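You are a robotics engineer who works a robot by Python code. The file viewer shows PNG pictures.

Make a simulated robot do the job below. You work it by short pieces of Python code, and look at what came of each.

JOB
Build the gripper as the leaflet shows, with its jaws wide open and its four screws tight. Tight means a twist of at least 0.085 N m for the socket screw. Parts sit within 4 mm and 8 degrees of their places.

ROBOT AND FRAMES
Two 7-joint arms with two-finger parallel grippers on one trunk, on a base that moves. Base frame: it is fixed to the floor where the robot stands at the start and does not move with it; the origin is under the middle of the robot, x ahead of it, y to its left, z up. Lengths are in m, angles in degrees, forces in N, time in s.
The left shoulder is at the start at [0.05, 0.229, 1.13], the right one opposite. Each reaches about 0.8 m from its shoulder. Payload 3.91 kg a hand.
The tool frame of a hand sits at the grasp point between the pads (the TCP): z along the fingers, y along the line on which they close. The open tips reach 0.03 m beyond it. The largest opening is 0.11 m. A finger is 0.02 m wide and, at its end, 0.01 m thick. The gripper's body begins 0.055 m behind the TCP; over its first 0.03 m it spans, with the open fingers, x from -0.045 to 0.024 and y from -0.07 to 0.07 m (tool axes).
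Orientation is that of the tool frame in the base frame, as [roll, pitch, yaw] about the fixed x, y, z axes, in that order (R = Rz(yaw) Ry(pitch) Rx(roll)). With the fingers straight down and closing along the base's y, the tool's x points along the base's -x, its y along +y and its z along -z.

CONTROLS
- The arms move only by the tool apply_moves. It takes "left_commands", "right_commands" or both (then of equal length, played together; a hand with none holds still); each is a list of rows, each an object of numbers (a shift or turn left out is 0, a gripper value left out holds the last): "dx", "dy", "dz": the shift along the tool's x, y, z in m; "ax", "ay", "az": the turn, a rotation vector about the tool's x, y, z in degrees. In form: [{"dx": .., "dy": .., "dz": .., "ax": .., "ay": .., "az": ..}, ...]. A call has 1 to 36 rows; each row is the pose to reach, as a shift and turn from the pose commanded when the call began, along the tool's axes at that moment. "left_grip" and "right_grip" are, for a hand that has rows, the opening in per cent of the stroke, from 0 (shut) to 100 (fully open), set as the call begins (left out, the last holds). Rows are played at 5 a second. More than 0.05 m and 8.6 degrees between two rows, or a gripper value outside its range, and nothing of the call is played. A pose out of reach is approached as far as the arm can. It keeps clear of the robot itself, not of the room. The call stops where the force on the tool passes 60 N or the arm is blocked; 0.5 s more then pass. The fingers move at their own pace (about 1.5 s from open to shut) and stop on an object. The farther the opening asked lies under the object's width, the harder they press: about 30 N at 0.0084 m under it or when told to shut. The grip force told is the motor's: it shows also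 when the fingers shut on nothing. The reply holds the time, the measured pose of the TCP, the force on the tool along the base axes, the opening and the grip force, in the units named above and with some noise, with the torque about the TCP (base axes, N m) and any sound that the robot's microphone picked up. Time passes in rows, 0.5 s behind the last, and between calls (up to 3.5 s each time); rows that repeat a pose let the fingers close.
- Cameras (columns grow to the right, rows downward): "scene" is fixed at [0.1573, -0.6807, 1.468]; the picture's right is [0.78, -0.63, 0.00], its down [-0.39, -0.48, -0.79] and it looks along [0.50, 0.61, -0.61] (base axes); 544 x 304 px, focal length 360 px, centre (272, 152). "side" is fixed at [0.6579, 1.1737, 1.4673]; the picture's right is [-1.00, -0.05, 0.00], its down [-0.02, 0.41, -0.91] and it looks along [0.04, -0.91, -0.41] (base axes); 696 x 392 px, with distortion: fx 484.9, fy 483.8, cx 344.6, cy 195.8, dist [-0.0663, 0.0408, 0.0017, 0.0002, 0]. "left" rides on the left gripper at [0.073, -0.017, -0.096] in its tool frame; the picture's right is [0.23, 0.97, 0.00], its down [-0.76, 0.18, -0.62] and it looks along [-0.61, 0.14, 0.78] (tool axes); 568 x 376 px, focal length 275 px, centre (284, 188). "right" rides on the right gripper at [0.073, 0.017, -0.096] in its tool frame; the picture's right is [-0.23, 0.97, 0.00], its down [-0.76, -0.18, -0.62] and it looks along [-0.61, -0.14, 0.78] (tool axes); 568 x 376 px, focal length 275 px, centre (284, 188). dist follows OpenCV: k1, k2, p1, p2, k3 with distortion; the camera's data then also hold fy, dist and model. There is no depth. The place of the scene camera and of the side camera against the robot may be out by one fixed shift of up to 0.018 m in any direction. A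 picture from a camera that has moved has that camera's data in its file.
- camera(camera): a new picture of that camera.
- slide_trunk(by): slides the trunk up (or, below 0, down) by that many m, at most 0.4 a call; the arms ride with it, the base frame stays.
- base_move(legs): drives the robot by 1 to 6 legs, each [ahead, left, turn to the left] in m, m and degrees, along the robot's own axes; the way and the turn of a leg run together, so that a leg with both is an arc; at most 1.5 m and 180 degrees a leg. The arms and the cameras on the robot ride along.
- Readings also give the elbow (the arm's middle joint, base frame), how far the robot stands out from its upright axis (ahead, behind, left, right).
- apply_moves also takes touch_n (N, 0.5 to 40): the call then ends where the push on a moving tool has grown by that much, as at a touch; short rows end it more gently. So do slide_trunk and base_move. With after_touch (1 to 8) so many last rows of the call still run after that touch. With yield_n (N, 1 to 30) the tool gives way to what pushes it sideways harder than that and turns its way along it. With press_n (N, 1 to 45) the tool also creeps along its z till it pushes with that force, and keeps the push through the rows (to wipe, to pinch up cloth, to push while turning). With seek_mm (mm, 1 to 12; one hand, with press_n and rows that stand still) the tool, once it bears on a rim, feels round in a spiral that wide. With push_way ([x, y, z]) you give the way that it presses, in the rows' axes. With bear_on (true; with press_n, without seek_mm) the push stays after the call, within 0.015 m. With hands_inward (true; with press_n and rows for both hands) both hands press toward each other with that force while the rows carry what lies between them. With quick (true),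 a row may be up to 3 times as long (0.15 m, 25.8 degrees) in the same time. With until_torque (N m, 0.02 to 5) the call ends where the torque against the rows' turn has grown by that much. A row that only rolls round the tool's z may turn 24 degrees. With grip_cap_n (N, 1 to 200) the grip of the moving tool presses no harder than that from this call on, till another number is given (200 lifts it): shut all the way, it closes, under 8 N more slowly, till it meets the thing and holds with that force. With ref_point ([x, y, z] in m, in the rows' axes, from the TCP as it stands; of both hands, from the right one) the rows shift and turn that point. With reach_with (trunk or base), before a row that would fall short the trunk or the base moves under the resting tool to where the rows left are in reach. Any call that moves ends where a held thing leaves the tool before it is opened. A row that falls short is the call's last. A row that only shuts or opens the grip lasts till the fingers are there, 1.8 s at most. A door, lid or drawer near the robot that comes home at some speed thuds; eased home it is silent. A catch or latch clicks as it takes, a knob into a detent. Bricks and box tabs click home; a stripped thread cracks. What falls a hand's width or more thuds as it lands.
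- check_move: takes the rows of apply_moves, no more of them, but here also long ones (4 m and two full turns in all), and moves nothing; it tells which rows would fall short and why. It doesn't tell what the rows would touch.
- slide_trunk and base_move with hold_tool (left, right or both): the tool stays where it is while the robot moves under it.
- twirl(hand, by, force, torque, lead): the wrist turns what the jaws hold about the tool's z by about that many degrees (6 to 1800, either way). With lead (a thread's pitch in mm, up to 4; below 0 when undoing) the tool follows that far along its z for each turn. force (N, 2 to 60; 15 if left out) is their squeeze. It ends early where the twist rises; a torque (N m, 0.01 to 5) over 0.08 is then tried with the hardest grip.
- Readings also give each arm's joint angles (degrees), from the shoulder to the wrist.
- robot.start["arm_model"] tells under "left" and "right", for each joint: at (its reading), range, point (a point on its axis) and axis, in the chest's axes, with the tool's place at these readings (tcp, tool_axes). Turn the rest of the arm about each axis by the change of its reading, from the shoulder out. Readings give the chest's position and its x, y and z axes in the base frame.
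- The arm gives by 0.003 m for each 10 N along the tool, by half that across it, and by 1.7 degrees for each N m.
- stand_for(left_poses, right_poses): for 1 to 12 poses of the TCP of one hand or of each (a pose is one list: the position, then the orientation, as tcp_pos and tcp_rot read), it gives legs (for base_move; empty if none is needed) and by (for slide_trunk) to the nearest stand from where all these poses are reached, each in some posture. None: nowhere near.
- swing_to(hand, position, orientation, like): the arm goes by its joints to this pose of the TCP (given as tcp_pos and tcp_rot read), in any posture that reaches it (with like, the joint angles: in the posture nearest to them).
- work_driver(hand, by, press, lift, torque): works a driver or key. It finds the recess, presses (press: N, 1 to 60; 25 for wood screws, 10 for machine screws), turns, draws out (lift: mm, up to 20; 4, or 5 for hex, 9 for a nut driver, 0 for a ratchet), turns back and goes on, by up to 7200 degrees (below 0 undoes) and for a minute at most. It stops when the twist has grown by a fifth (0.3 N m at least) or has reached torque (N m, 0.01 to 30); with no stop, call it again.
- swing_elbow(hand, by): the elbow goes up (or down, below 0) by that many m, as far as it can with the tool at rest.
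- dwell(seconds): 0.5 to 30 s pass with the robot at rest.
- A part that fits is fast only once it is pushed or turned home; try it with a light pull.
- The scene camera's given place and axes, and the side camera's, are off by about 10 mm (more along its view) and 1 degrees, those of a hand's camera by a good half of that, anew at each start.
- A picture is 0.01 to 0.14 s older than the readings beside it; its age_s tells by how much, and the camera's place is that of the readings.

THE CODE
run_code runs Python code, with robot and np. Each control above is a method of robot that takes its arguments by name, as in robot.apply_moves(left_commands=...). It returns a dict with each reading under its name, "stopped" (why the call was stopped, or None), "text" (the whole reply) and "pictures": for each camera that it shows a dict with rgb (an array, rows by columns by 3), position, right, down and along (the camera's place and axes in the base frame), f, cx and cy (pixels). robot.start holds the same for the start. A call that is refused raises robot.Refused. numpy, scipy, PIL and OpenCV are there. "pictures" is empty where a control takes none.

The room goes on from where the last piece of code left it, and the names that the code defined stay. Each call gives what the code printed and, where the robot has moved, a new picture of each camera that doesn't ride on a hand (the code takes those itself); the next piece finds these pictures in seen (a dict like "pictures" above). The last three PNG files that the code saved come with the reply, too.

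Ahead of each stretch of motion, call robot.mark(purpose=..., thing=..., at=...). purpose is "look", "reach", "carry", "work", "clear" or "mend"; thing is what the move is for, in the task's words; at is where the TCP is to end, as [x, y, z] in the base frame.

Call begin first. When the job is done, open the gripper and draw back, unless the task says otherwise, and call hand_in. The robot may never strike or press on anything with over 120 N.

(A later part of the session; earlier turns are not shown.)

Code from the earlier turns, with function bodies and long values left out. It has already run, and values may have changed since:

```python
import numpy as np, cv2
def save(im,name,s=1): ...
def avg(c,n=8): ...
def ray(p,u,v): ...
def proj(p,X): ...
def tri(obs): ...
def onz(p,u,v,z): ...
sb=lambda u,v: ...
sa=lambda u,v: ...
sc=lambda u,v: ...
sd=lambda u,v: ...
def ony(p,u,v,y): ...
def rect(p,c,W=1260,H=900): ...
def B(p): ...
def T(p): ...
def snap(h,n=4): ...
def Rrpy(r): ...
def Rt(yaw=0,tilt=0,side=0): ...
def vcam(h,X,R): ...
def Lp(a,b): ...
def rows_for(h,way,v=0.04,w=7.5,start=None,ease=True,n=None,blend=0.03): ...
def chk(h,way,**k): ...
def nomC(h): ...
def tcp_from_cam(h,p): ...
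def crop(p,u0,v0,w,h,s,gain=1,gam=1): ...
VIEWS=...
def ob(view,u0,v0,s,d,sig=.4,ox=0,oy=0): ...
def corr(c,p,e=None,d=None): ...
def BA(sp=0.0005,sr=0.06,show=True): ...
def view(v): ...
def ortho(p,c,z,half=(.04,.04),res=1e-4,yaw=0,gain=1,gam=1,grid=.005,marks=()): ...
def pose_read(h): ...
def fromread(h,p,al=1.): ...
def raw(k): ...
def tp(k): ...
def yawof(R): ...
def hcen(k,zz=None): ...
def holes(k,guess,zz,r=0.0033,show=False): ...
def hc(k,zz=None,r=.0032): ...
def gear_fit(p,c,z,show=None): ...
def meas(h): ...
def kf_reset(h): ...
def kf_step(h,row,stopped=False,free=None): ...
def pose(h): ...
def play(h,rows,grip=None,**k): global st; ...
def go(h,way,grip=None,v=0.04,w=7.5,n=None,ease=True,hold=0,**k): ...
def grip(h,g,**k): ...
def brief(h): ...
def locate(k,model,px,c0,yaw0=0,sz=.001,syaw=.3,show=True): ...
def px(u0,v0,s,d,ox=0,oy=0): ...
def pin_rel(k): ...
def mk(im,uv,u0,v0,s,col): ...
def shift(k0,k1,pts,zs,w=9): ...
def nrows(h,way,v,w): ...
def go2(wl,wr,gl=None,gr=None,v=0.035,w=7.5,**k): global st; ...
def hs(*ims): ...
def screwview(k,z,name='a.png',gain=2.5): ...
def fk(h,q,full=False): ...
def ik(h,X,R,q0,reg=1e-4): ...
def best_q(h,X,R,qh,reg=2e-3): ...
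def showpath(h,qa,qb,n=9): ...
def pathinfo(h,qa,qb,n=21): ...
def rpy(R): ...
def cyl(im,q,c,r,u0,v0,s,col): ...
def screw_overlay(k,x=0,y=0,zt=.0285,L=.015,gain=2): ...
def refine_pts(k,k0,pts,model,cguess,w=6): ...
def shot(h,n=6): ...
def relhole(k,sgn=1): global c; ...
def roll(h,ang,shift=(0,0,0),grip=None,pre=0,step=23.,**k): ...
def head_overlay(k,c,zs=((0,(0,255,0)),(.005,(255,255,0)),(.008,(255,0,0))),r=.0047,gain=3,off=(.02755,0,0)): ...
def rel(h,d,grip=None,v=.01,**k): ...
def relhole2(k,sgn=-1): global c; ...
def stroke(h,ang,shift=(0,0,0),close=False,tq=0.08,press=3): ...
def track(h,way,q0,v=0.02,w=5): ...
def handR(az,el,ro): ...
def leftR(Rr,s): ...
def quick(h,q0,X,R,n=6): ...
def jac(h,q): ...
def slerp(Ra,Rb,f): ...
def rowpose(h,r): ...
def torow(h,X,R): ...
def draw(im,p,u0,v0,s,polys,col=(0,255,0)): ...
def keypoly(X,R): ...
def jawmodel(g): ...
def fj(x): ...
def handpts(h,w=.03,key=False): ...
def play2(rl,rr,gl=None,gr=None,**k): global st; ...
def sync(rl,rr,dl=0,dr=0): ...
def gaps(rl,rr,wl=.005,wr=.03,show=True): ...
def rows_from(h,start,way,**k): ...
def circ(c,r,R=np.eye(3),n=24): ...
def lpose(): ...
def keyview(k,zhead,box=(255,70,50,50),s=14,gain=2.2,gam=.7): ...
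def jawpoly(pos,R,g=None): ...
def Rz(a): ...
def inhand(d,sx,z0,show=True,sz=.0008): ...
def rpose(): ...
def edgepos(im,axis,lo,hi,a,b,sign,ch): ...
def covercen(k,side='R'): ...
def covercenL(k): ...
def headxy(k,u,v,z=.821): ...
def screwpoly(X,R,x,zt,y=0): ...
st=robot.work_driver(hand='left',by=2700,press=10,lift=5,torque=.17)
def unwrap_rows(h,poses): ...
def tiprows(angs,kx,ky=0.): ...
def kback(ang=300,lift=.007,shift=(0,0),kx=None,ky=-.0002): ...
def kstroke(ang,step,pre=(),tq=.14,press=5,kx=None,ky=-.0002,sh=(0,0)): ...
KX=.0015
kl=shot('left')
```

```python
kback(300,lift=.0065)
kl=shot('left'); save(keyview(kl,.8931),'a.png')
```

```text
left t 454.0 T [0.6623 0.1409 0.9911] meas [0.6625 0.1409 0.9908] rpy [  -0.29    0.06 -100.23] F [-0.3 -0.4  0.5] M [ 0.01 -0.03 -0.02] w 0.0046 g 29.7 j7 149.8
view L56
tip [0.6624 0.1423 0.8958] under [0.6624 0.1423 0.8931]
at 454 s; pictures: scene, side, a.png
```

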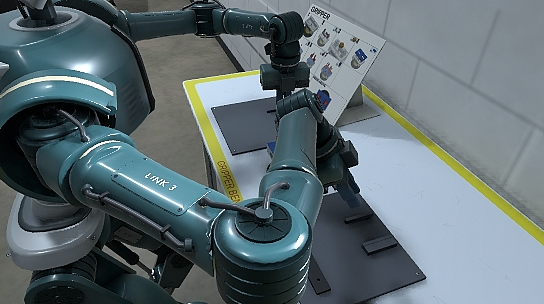

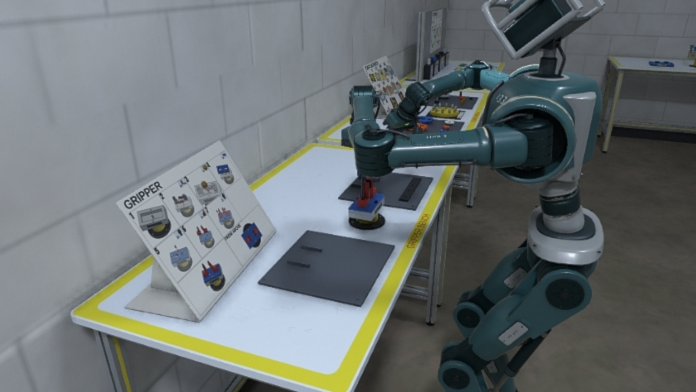

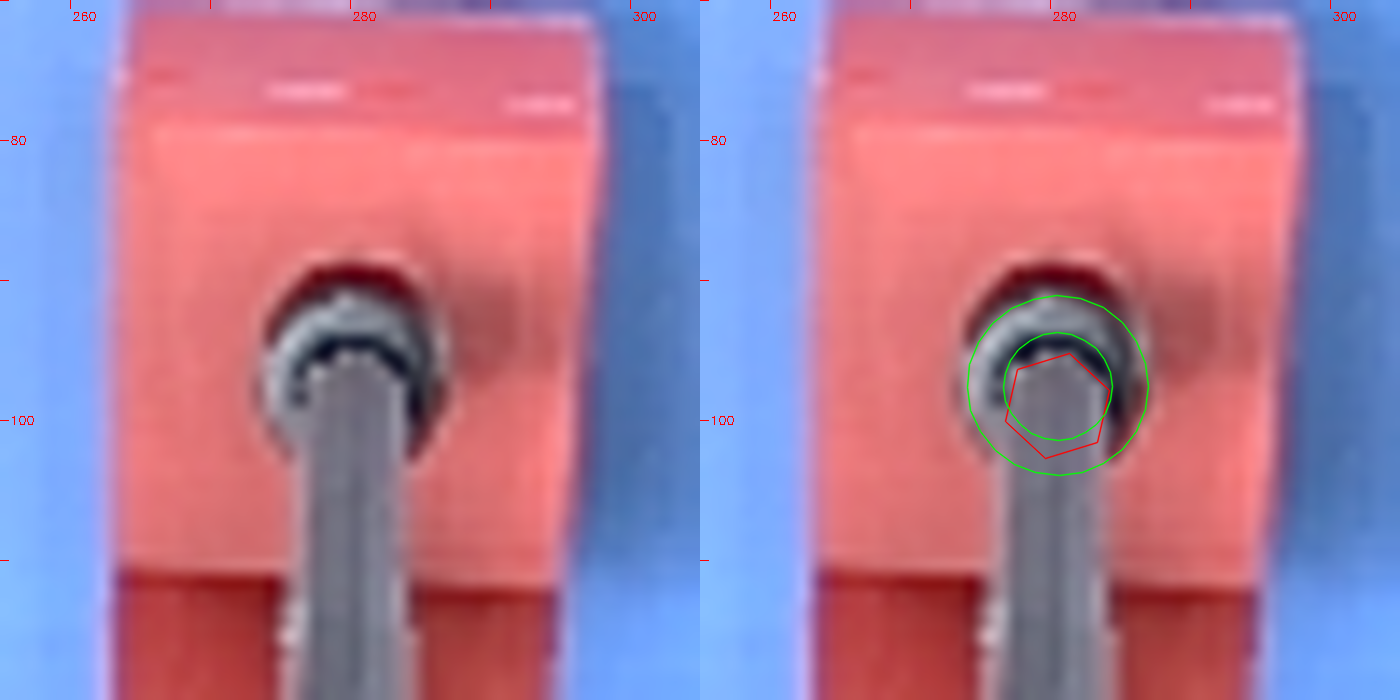

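```python
kstroke(300,10,pre=(0,0,0,2,5,9,14),sh=(0,0),tq=.14)
kl=shot('left'); save(keyview(kl,.8925),'a.png')
```

```text
left t 461.7 T [0.6639 0.1418 0.9859] meas [0.6639 0.1418 0.9859] rpy [  0.06   0.03 -40.12] F [-0.4 -0.6  5.2] M [0.06 0.01 0.04] w 0.0046 g 30.6 j7 -150.2
rolled 300.0
view L57
tip [0.6628 0.1429 0.8909] under [0.6628 0.1429 0.8925]
at 462 s; pictures: scene, side, a.png
```

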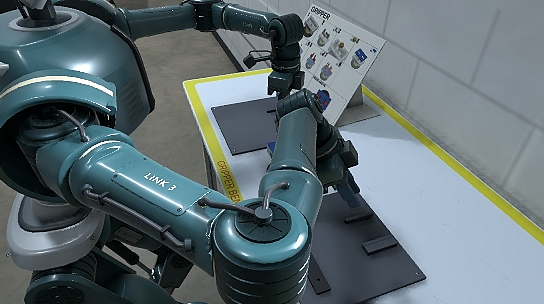

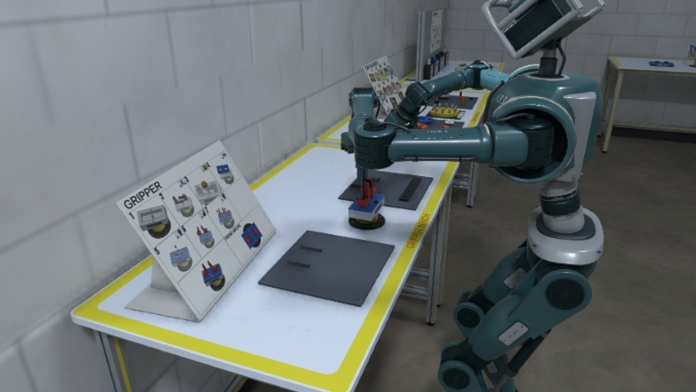

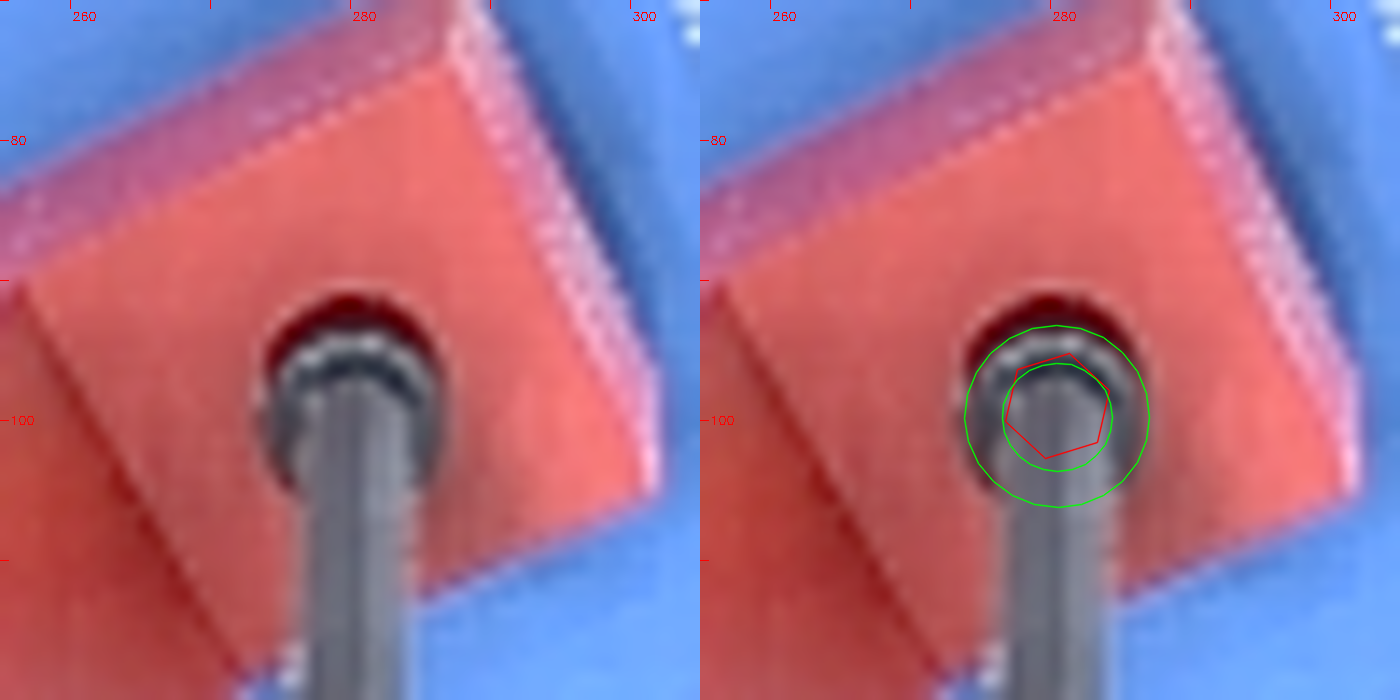

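```python
def reg(ka,kb,mask):
    a=cv2.cvtColor(VIEWS[ka][1]['rgb'],cv2.COLOR_RGB2GRAY).astype(np.float32); b=cv2.cvtColor(VIEWS[kb][1]['rgb'],cv2.COLOR_RGB2GRAY).astype(np.float32)
    W=np.eye(2,3,dtype=np.float32)
    cc,W=cv2.findTransformECC(a,b,W,cv2.MOTION_AFFINE,(3,200,1e-7),mask,3); return W
m=np.zeros((376,568),np.uint8); m[15:122,140:335]=255; m[85:125,268:292]=0
mh=np.zeros((376,568),np.uint8); mh[88:104,271:289]=255
for a,b in(('L53','L55'),('L55','L57')):
    W=reg(a,b,m); print(a,b,'scale',np.sqrt(np.linalg.det(W[:,:2])),'shift at head',W@[280,97,1]-[280,97])
save(np.hstack([crop(VIEWS[k][1],200,40,120,120,4,gain=1.6) for k in('L53','L55','L57')]),'a.png')
```

```text
L53 L55 scale 1.0022572 shift at head [0.2088 0.1918]
L55 L57 scale 1.0048391 shift at head [-0.2445  0.014 ]
at 462 s; pictures: a.png
```

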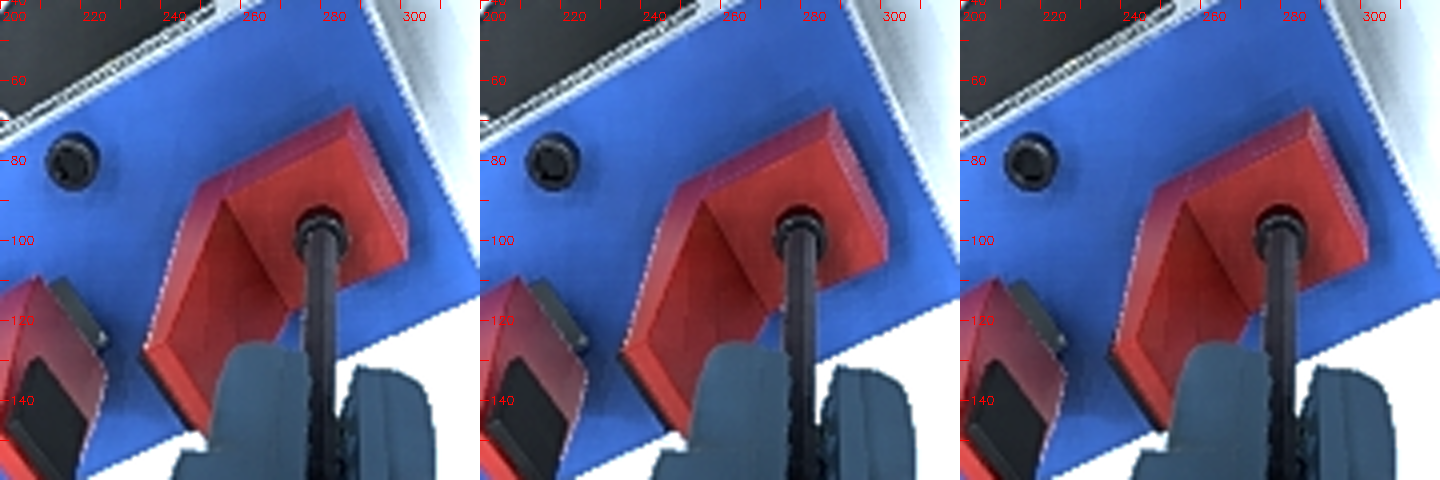

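```python
kback(300,lift=.0065)
kl=shot('left'); save(keyview(kl,.8924),'a.png')
```

```text
left t 465.1 T [0.6619 0.141  0.9907] meas [0.6617 0.141  0.9904] rpy [  -0.03    0.03 -100.18] F [ 0.5 -0.3 -0.3] M [-0.02  0.    0.02] w 0.0046 g 30.1 j7 150.0
view L58
tip [0.6618 0.1425 0.8954] under [0.6618 0.1425 0.8924]
at 465 s; pictures: scene, side, a.png
```

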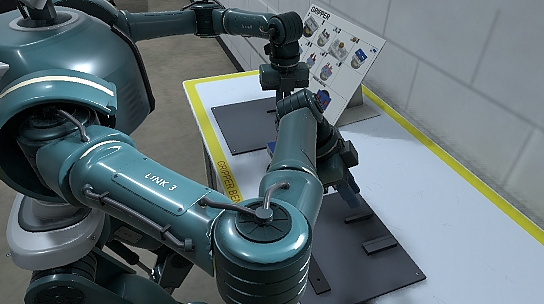

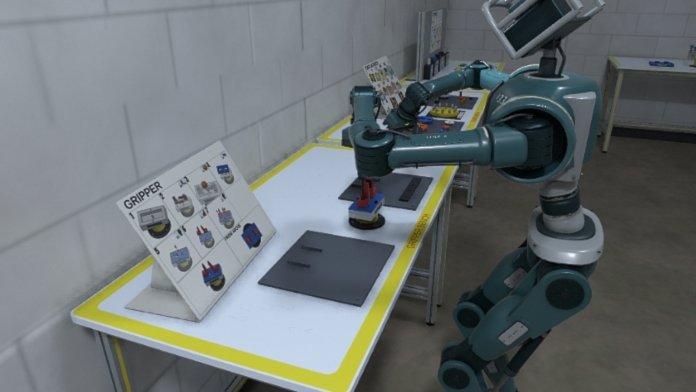

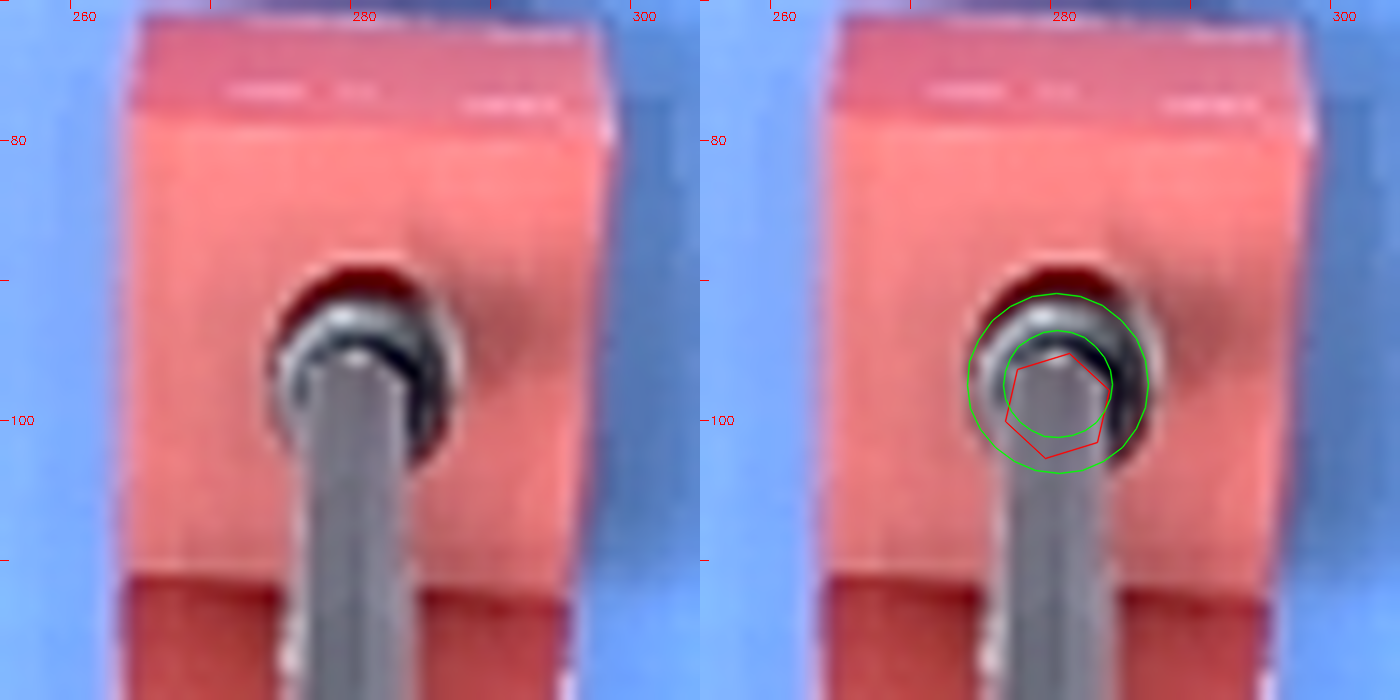

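```python
kstroke(188,6,pre=(0,0,0,2,5,9,14),sh=(-.0002,.0004),tq=.15)
kl=shot('left'); save(keyview(kl,.8920),'a.png'); print([l for l in st['text'].split('\n') if 'left_' in l])
```

```text
left t 472.7 T [0.6626 0.1441 0.9852] meas [0.6626 0.1441 0.9852] rpy [ 0.3   0.01 72.  ] F [0.3 0.2 5.4] M [0.04 0.01 0.01] w 0.0046 g 30.3 j7 -38.2
rolled 188.2
view L59
tip [0.6616 0.1428 0.8902] under [0.6616 0.1428 0.892 ]
['left_tcp_pos: [0.6743, -0.0705, 0.9852]', 'left_tcp_rot: [179.7, 0.0, -126.2]', 'left_wrist_force: [0.3, 0.1, 5.4]', 'left_ft_torque: [0.04, 0.0, 0.01]', 'left_width: 0.0046', 'left_gripper_force: 30.3', 'left_joint angles: [86.3, 21.7, -82.0, 91.6, -93.0, 96.9, -38.2]', 'left_elbow: [0.6441, 0.2255, 1.1412]']
at 473 s; pictures: scene, side, a.png
```

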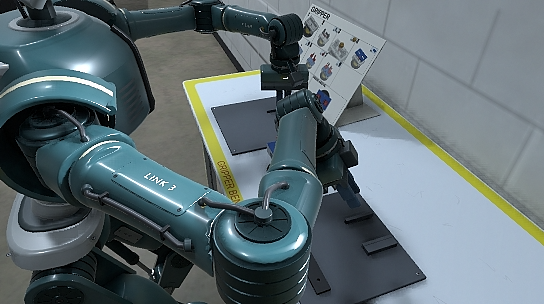

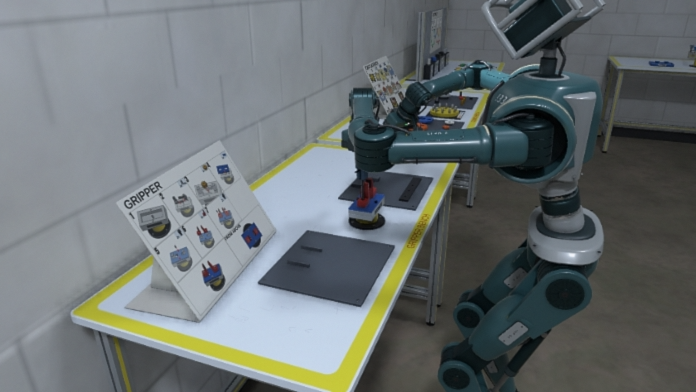

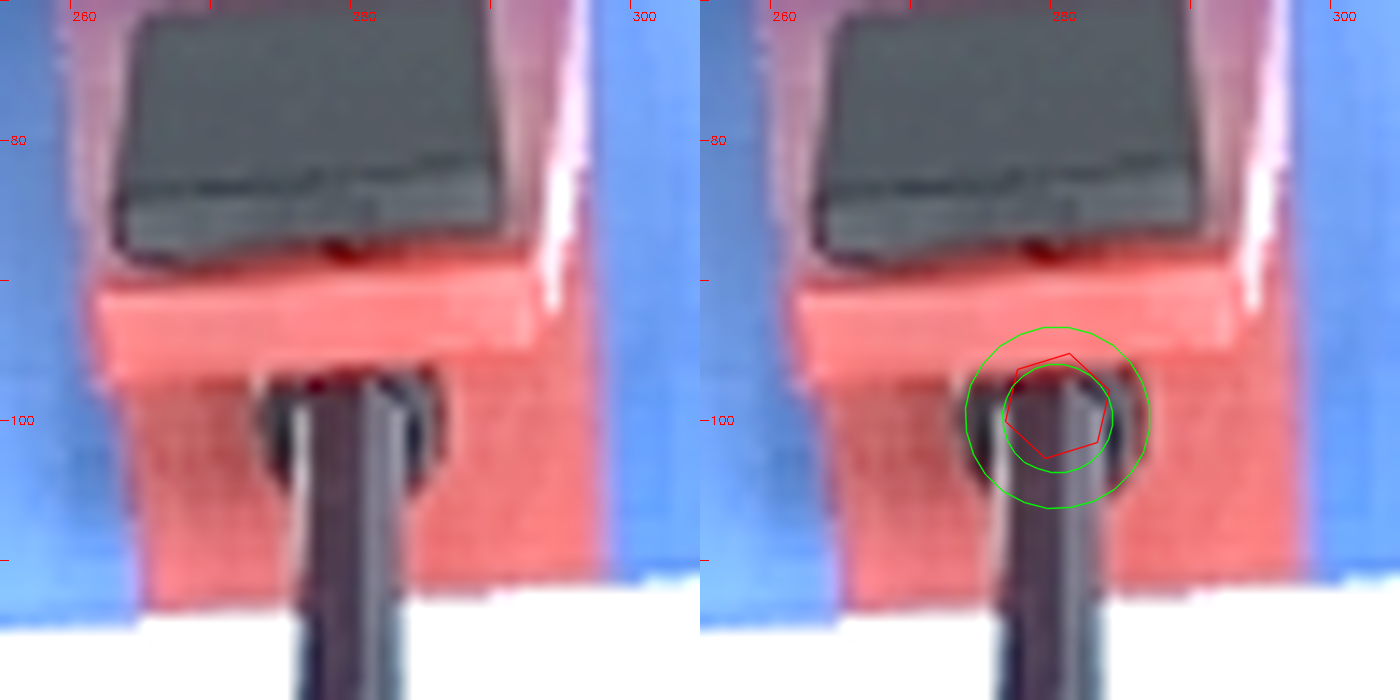

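```python
kstroke(112,6,tq=.15)
kl=shot('left'); save(keyview(kl,.8920),'a.png'); print([l for l in st['text'].split('\n') if 'left_' in l])
```

```text
left t 480.2 T [0.6643 0.1416 0.9849] meas [0.6643 0.1416 0.9849] rpy [ -0.14   0.09 -29.4 ] F [-0.4 -0.4  0.6] M [ 0.03 -0.01  0.02] w 0.0046 g 29.9 j7 -139.5
   ['stopped in row 18 (left hand): the torque grew by the amount asked; the commanded pose is now the measured one']
rolled 101.3
view L60
tip [0.6628 0.1422 0.8899] under [0.6628 0.1422 0.892 ]
['left_tcp_pos: [0.6759, -0.0733, 0.985]', 'left_tcp_rot: [-179.9, -0.1, 132.4]', 'left_wrist_force: [-0.5, -0.3, 0.6]', 'left_ft_torque: [0.02, -0.02, 0.02]', 'left_width: 0.0046', 'left_gripper_force: 29.9', 'left_joint angles: [87.3, 21.5, -83.3, 91.4, -92.3, 95.8, -139.5]', 'left_elbow: [0.6445, 0.2255, 1.1475]']
at 480 s; pictures: scene, side, a.png
```

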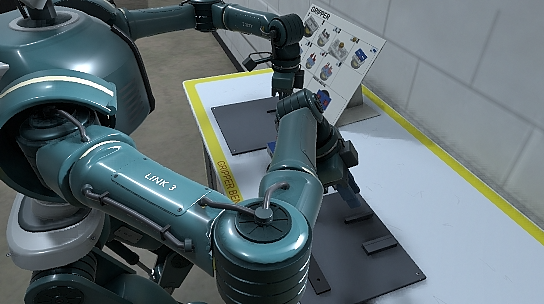

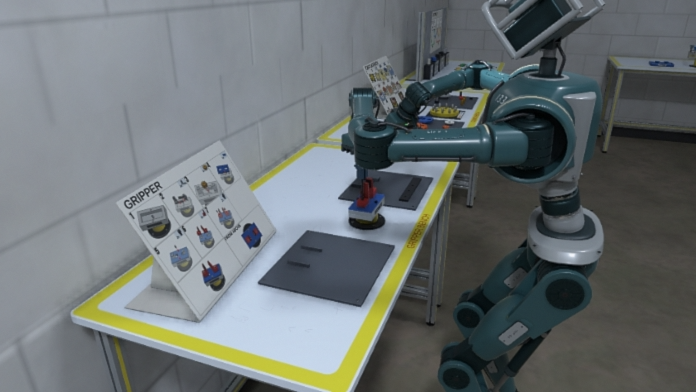

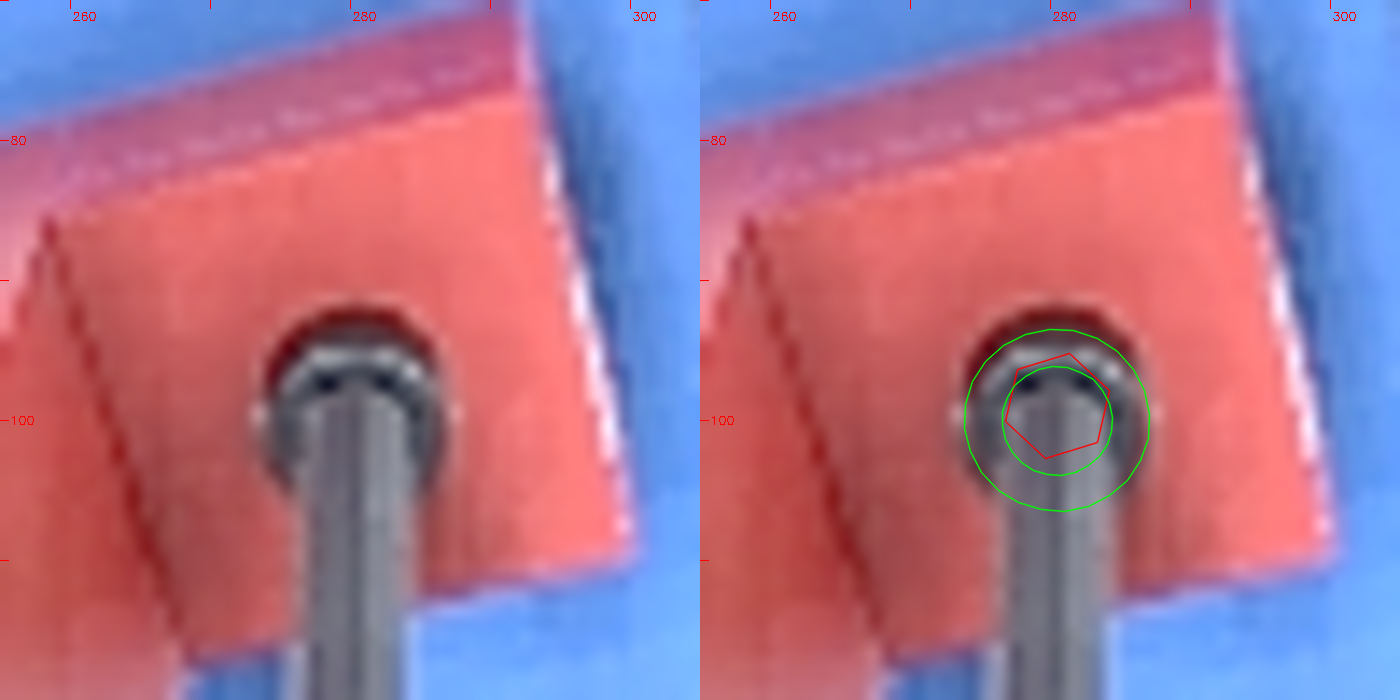

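```python
kstroke(22,1.2,tq=.14)
print([l for l in st['text'].split('\n') if 'left_' in l or 'sound' in l])
```

```text
left t 481.3 T [0.6648 0.1417 0.9848] meas [0.6648 0.1417 0.9848] rpy [ -0.14  -0.04 -30.89] F [ 0.3 -0.1  0.4] M [ 0.02 -0.03  0.05] w 0.0046 g 29.7 j7 -140.9
   ['stopped in row 3 (left hand): the torque grew by the amount asked; the commanded pose is now the measured one']
rolled 1.4000000000000057
['left_tcp_pos: [0.6757, -0.0733, 0.985]', 'left_tcp_rot: [-179.8, 0.0, 130.9]', 'left_wrist_force: [0.2, -0.2, 0.4]', 'left_ft_torque: [0.01, -0.04, 0.05]', 'left_width: 0.0046', 'left_gripper_force: 29.7', 'left_joint angles: [87.3, 21.6, -83.3, 91.5, -92.4, 95.7, -140.9]', 'left_elbow: [0.6444, 0.2273, 1.1459]']
at 481 s; pictures: scene, side
```

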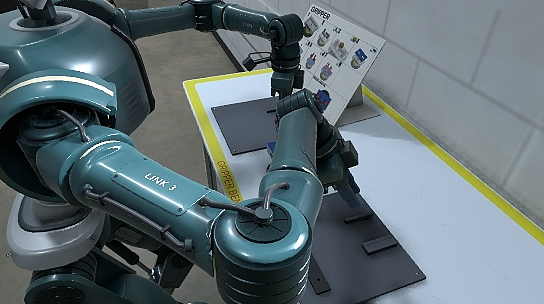

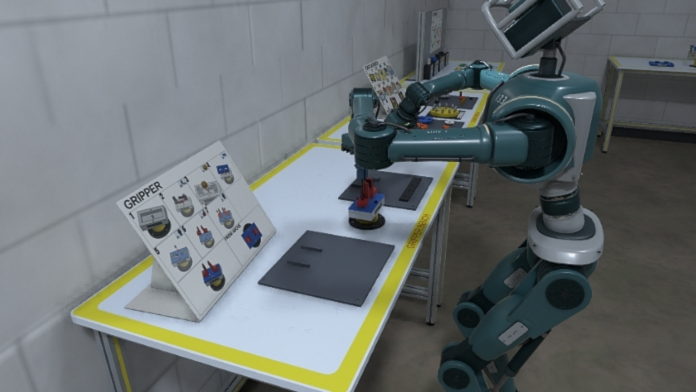

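```python
X,R=pose('left'); ya=yawof(R); print(ya)
HR=np.array([.6622,.0629]); yb=245.
def keyX(u,v,z,yaw): return B([u,v,z])-Rt(yaw)@np.array([KX,-.0002,0])
P=[(keyX(.6625,.1430,.989,ya),Rt(ya)),(keyX(.6625,.1432,.997,ya),Rt(ya))]
path=[(.144,1.012),(.144,1.030),(.138,1.043),(.124,1.047),(.105,1.047),(.085,1.047),(.069,1.043),(.062,1.031),(.0615,1.017),(.062,1.006),(.0626,.9995),(HR[1],.9965)]
for i,(v_,z_) in enumerate(path):
    y=ya+(yb-ya)*(i+1)/len(path); P.append((keyX(HR[0],v_,z_,y),Rt(y)))
rows=unwrap_rows('left',P); print(robot.check_move(left_commands=rows)['text'])
robot.mark(purpose='carry',thing="hex key to the right jaw's screw",at=list(map(float,P[-1][0])))
try: play('left',rows); ok=True
except robot.Refused as e: print(e); ok=False
if ok:
    kl=shot('left'); save(keyview(kl,.8955),'a.png'); save(VIEWS[kl][1]['rgb'],'b.png',2)
```

```text
-30.887961940515392
every row is in reach
row 3 steps farther than a row can; nothing moved
at 481 s; pictures: scene, side
```

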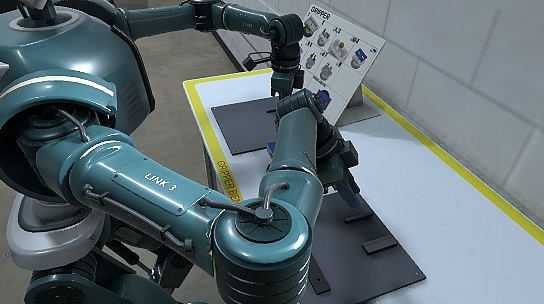

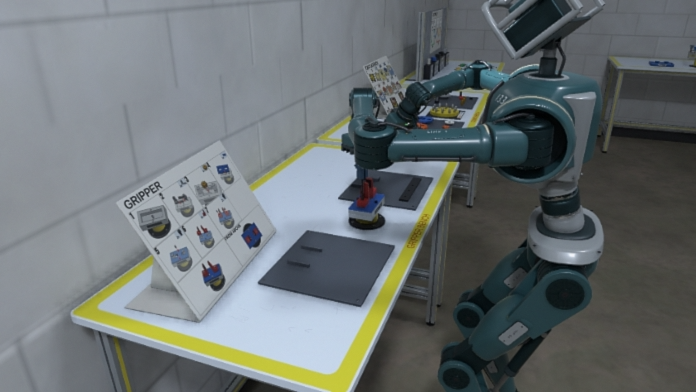

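```python
pts=np.array([(.1432,.997)]+path); sl=np.r_[0,np.cumsum(np.linalg.norm(np.diff(pts,axis=0),axis=1))]
P=P[:2]; n=34
for i in range(1,n+1):
    f=i/n; g=f*(1+.5*(1-f)*f*1.6) if f<1 else 1; s_=min(g,1)*sl[-1]
    y=ya+(yb-ya)*f; P.append((keyX(HR[0],np.interp(s_,sl,pts[:,0]),np.interp(s_,sl,pts[:,1]),y),Rt(y)))
rows=unwrap_rows('left',P); print(robot.check_move(left_commands=rows)['text'])
play('left',rows)
kl=shot('left'); save(keyview(kl,.8955),'a.png'); save(VIEWS[kl][1]['rgb'],'b.png',2)
```

```text
every row is in reach
left t 488.9 T [0.6613 0.0616 0.997 ] meas [0.6613 0.0616 0.9971] rpy [  -0.01   -0.03 -115.01] F [-0.3  0.3 -1.3] M [ 0.03 -0.    0.03] w 0.0046 g 30.0 j7 138.4
view L61
tip [0.6619 0.0629 0.9021] under [0.6619 0.0629 0.8955]
at 489 s; pictures: scene, side, a.png, b.png
```

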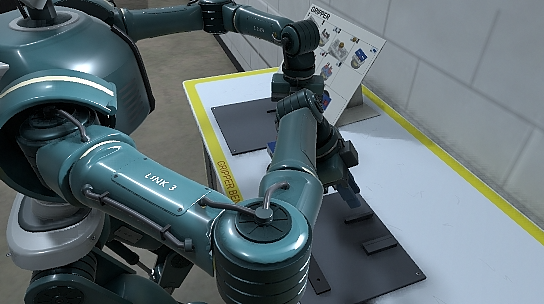

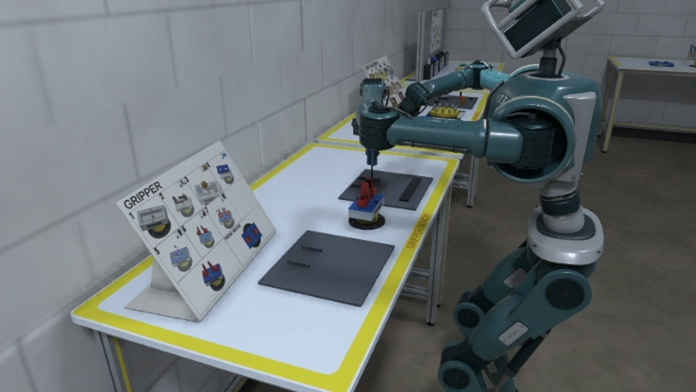

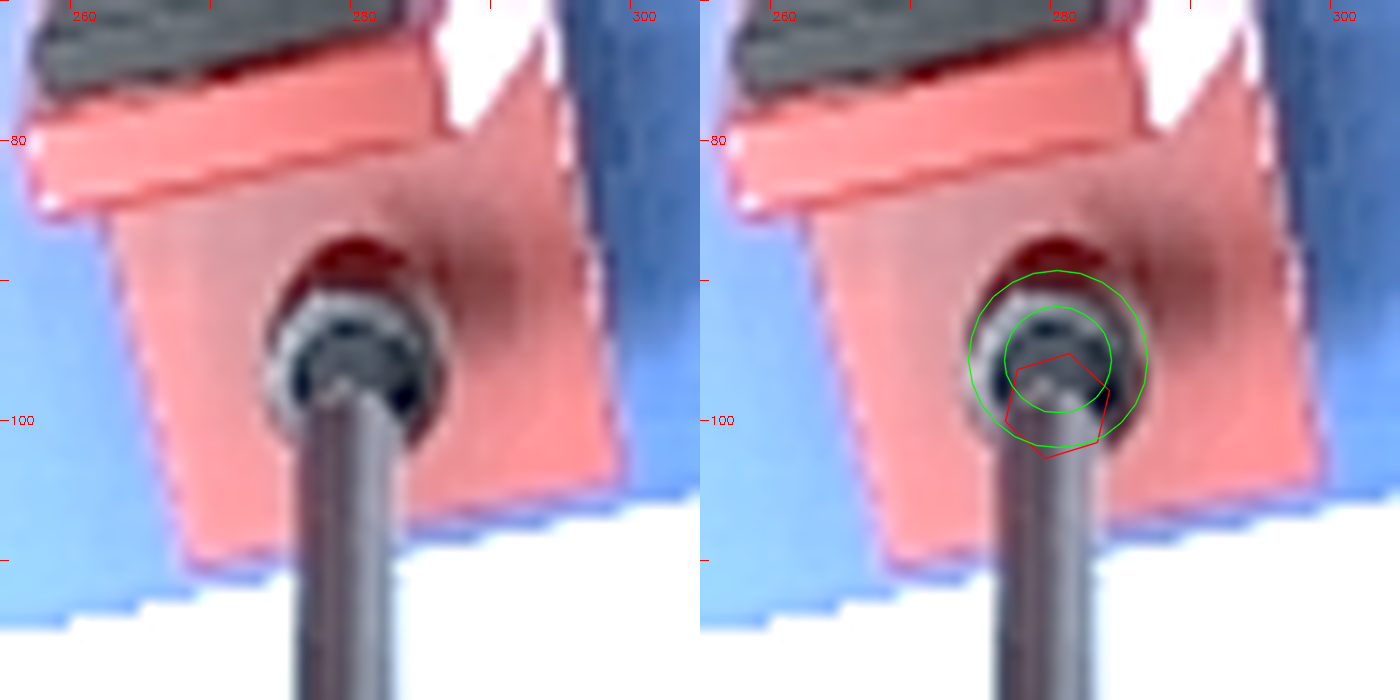

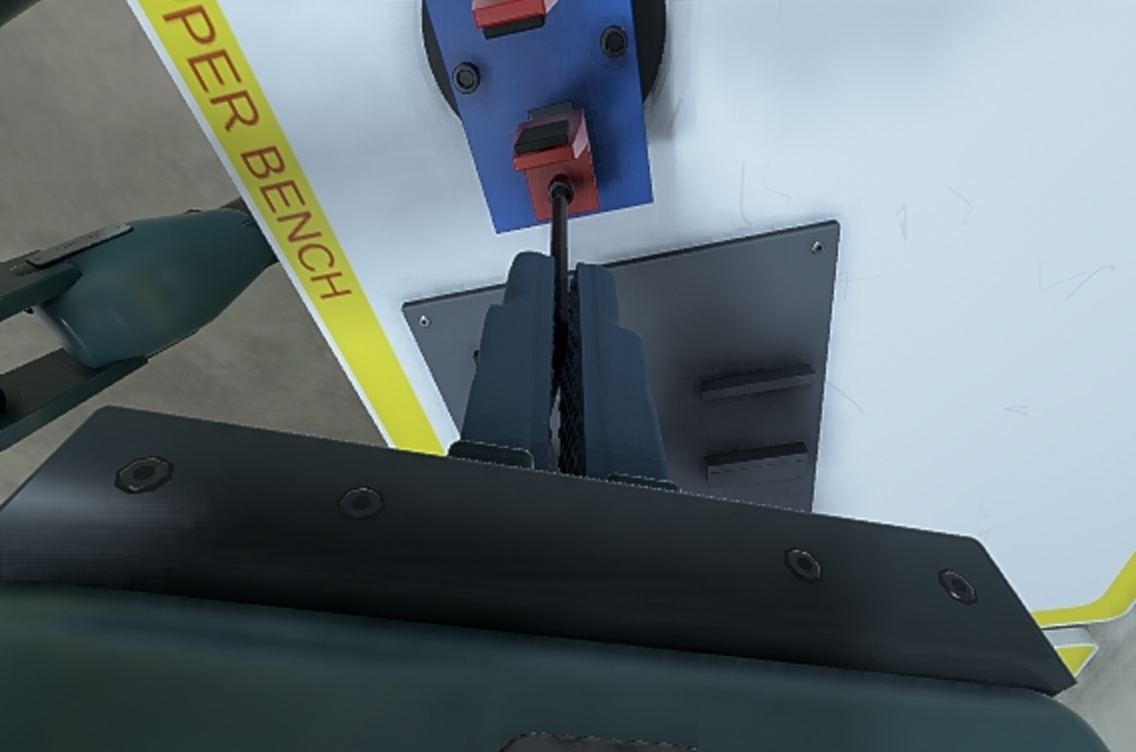

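```python
KX=.0004
robot.mark(purpose='work',thing="right jaw's screw (drive and tighten with the hex key)",at=list(map(float,B([HR[0],HR[1],.985]))))
kstroke(70,5,pre=(0,0,0,0,2,5),sh=(.0002,.0004),tq=.14,press=5,ky=-.0003)
kl=shot('left'); save(keyview(kl,.8950),'a.png')
```

```text
left t 493.1 T [0.6602 0.0619 0.9919] meas [0.6601 0.0619 0.9919] rpy [ -0.08  -0.14 174.96] F [0.4 0.7 3.9] M [0.08 0.02 0.  ] w 0.0046 g 30.5 j7 68.6
rolled 69.80000000000001
view L62
tip [0.6603 0.062  0.8969] under [0.6603 0.062  0.895 ]
at 493 s; pictures: scene, side, a.png
```

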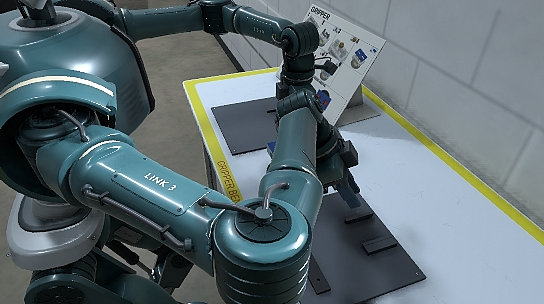

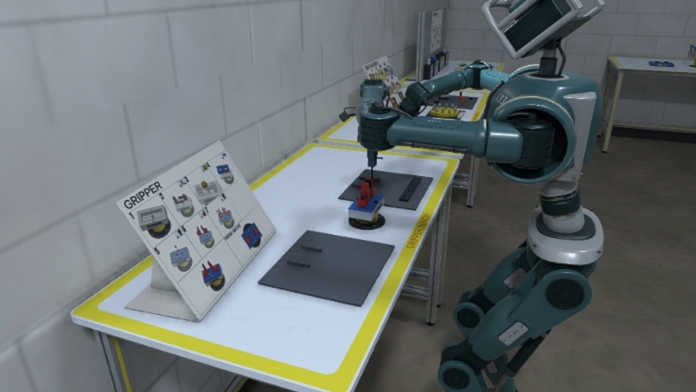

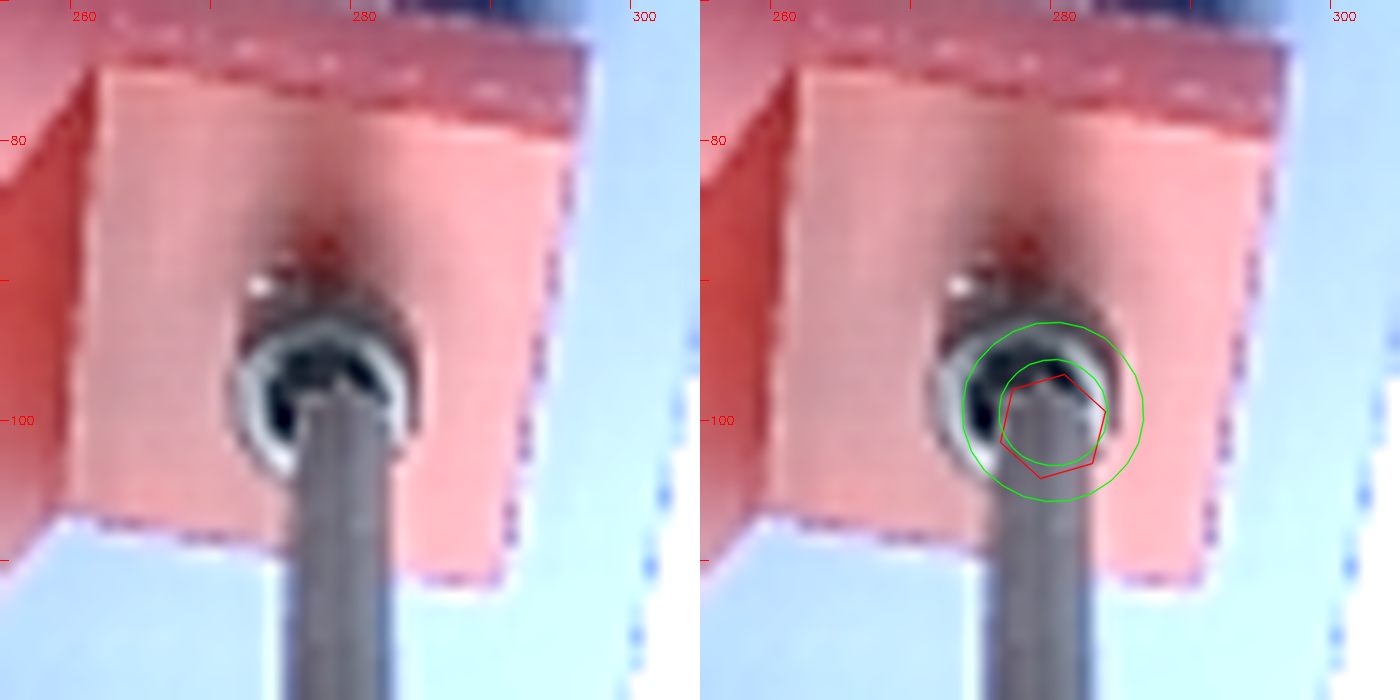

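```python
play('left',[dict(dz=-.0025),dict(dx=.0011,dy=-.0011,dz=-.0025)])
kl=shot('left'); save(keyview(kl,.8968),'a.png')
```

```text
left t 493.8 T [0.6612 0.0631 0.9938] meas [0.661  0.0632 0.9932] rpy [ -0.05  -0.13 174.89] F [ 0.2  0.7 -0.5] M [ 0.01 -0.01  0.  ] w 0.0046 g 29.5 j7 68.1
view L63
tip [0.6612 0.0632 0.8984] under [0.6612 0.0632 0.8968]
at 494 s; pictures: scene, side, a.png
```

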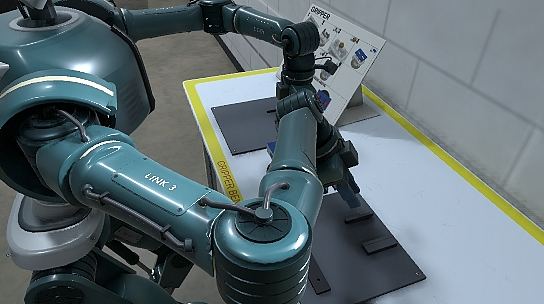

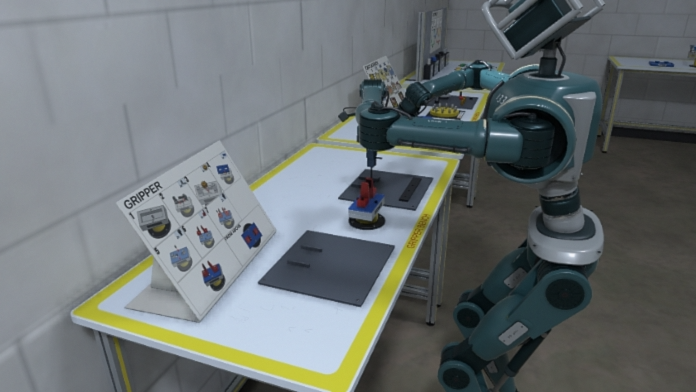

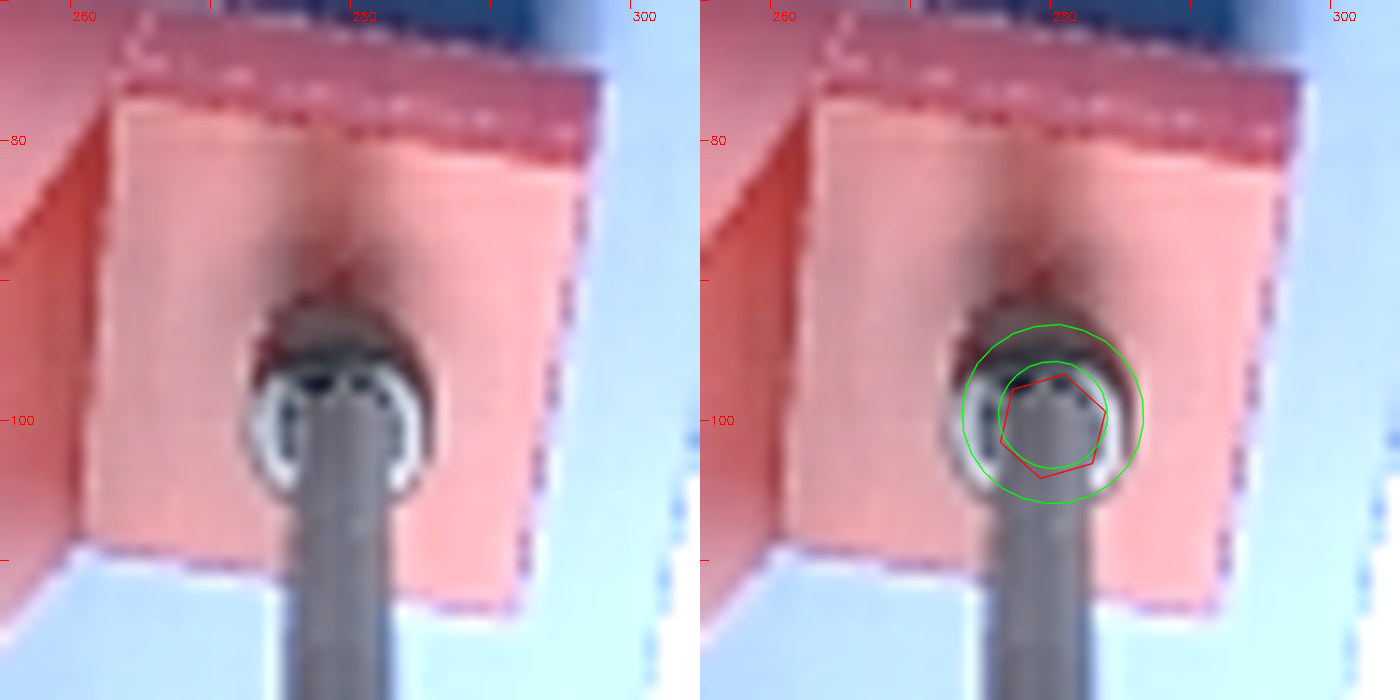

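```python
kstroke(220,14,pre=(0,0,0,3,8,14,21,28,35,42,49,56,63),sh=(-.0003,0),tq=.14,press=5,ky=-.0003)
kl=shot('left'); save(keyview(kl,.8950),'a.png')
```

```text
left t 499.3 T [0.6613 0.0628 0.989 ] meas [0.6613 0.0628 0.989 ] rpy [ -0.02   0.3  -45.11] F [-1.2  2.   3.9] M [0.11 0.14 0.01] w 0.0046 g 30.3 j7 -151.9
rolled 220.0
view L64
tip [0.6606 0.0635 0.894 ] under [0.6606 0.0635 0.895 ]
at 499 s; pictures: scene, side, a.png
```

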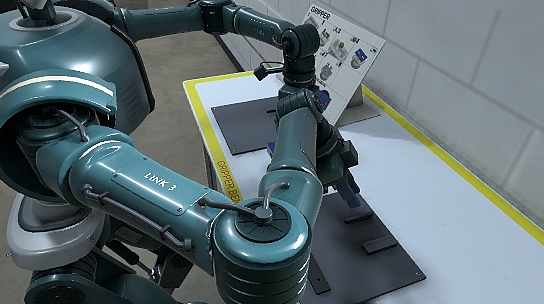

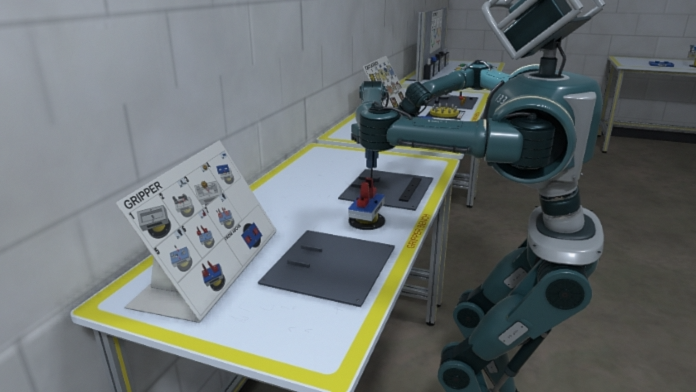

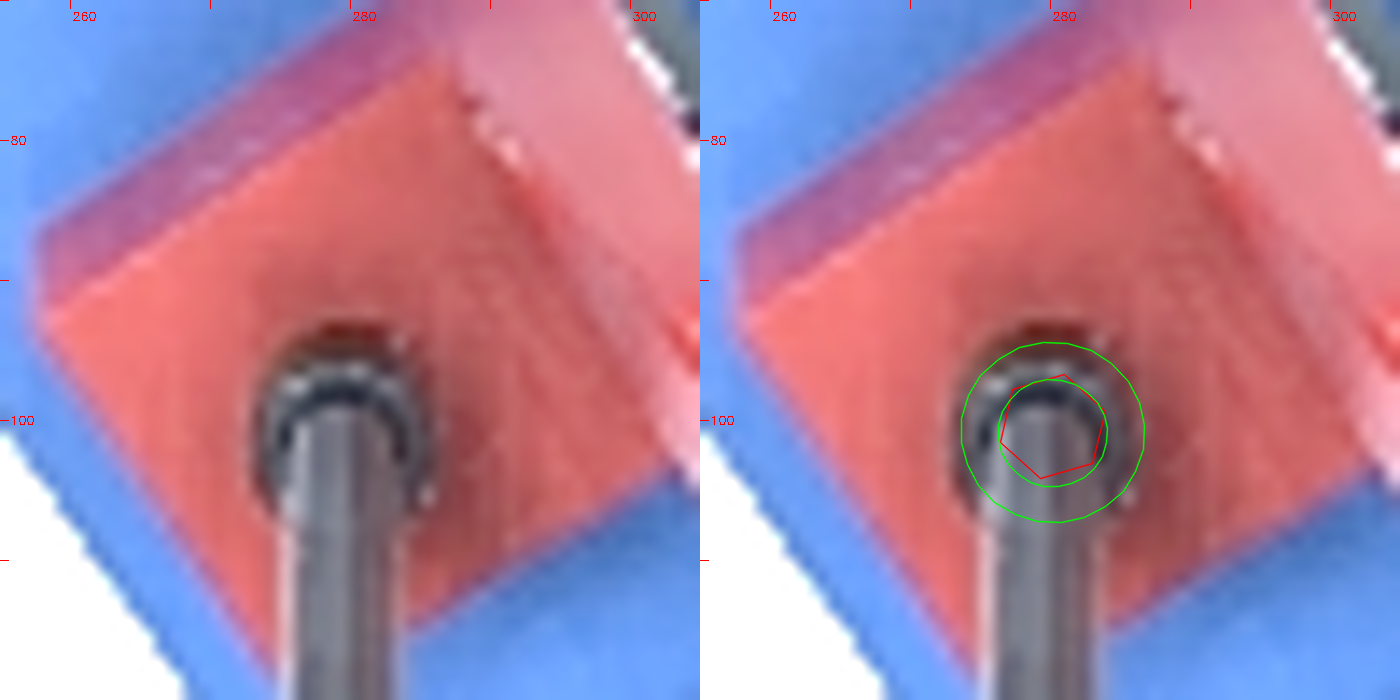

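```python
kback(300,lift=.0062,shift=(-.0002,.0003),ky=-.0003)
kl=shot('left'); save(keyview(kl,.8960),'a.png')
```

```text
large innovation [ 0.0028  0.     -0.0036]
left t 502.8 T [0.6635 0.0628 0.9917] meas [0.6636 0.0628 0.9916] rpy [  -0.18    0.1  -105.23] F [-0.4 -0.   0. ] M [-0.   -0.03  0.  ] w 0.0046 g 30.4 j7 147.8
view L65
tip [0.6638 0.0632 0.8966] under [0.6638 0.0632 0.896 ]
at 503 s; pictures: scene, side, a.png
```

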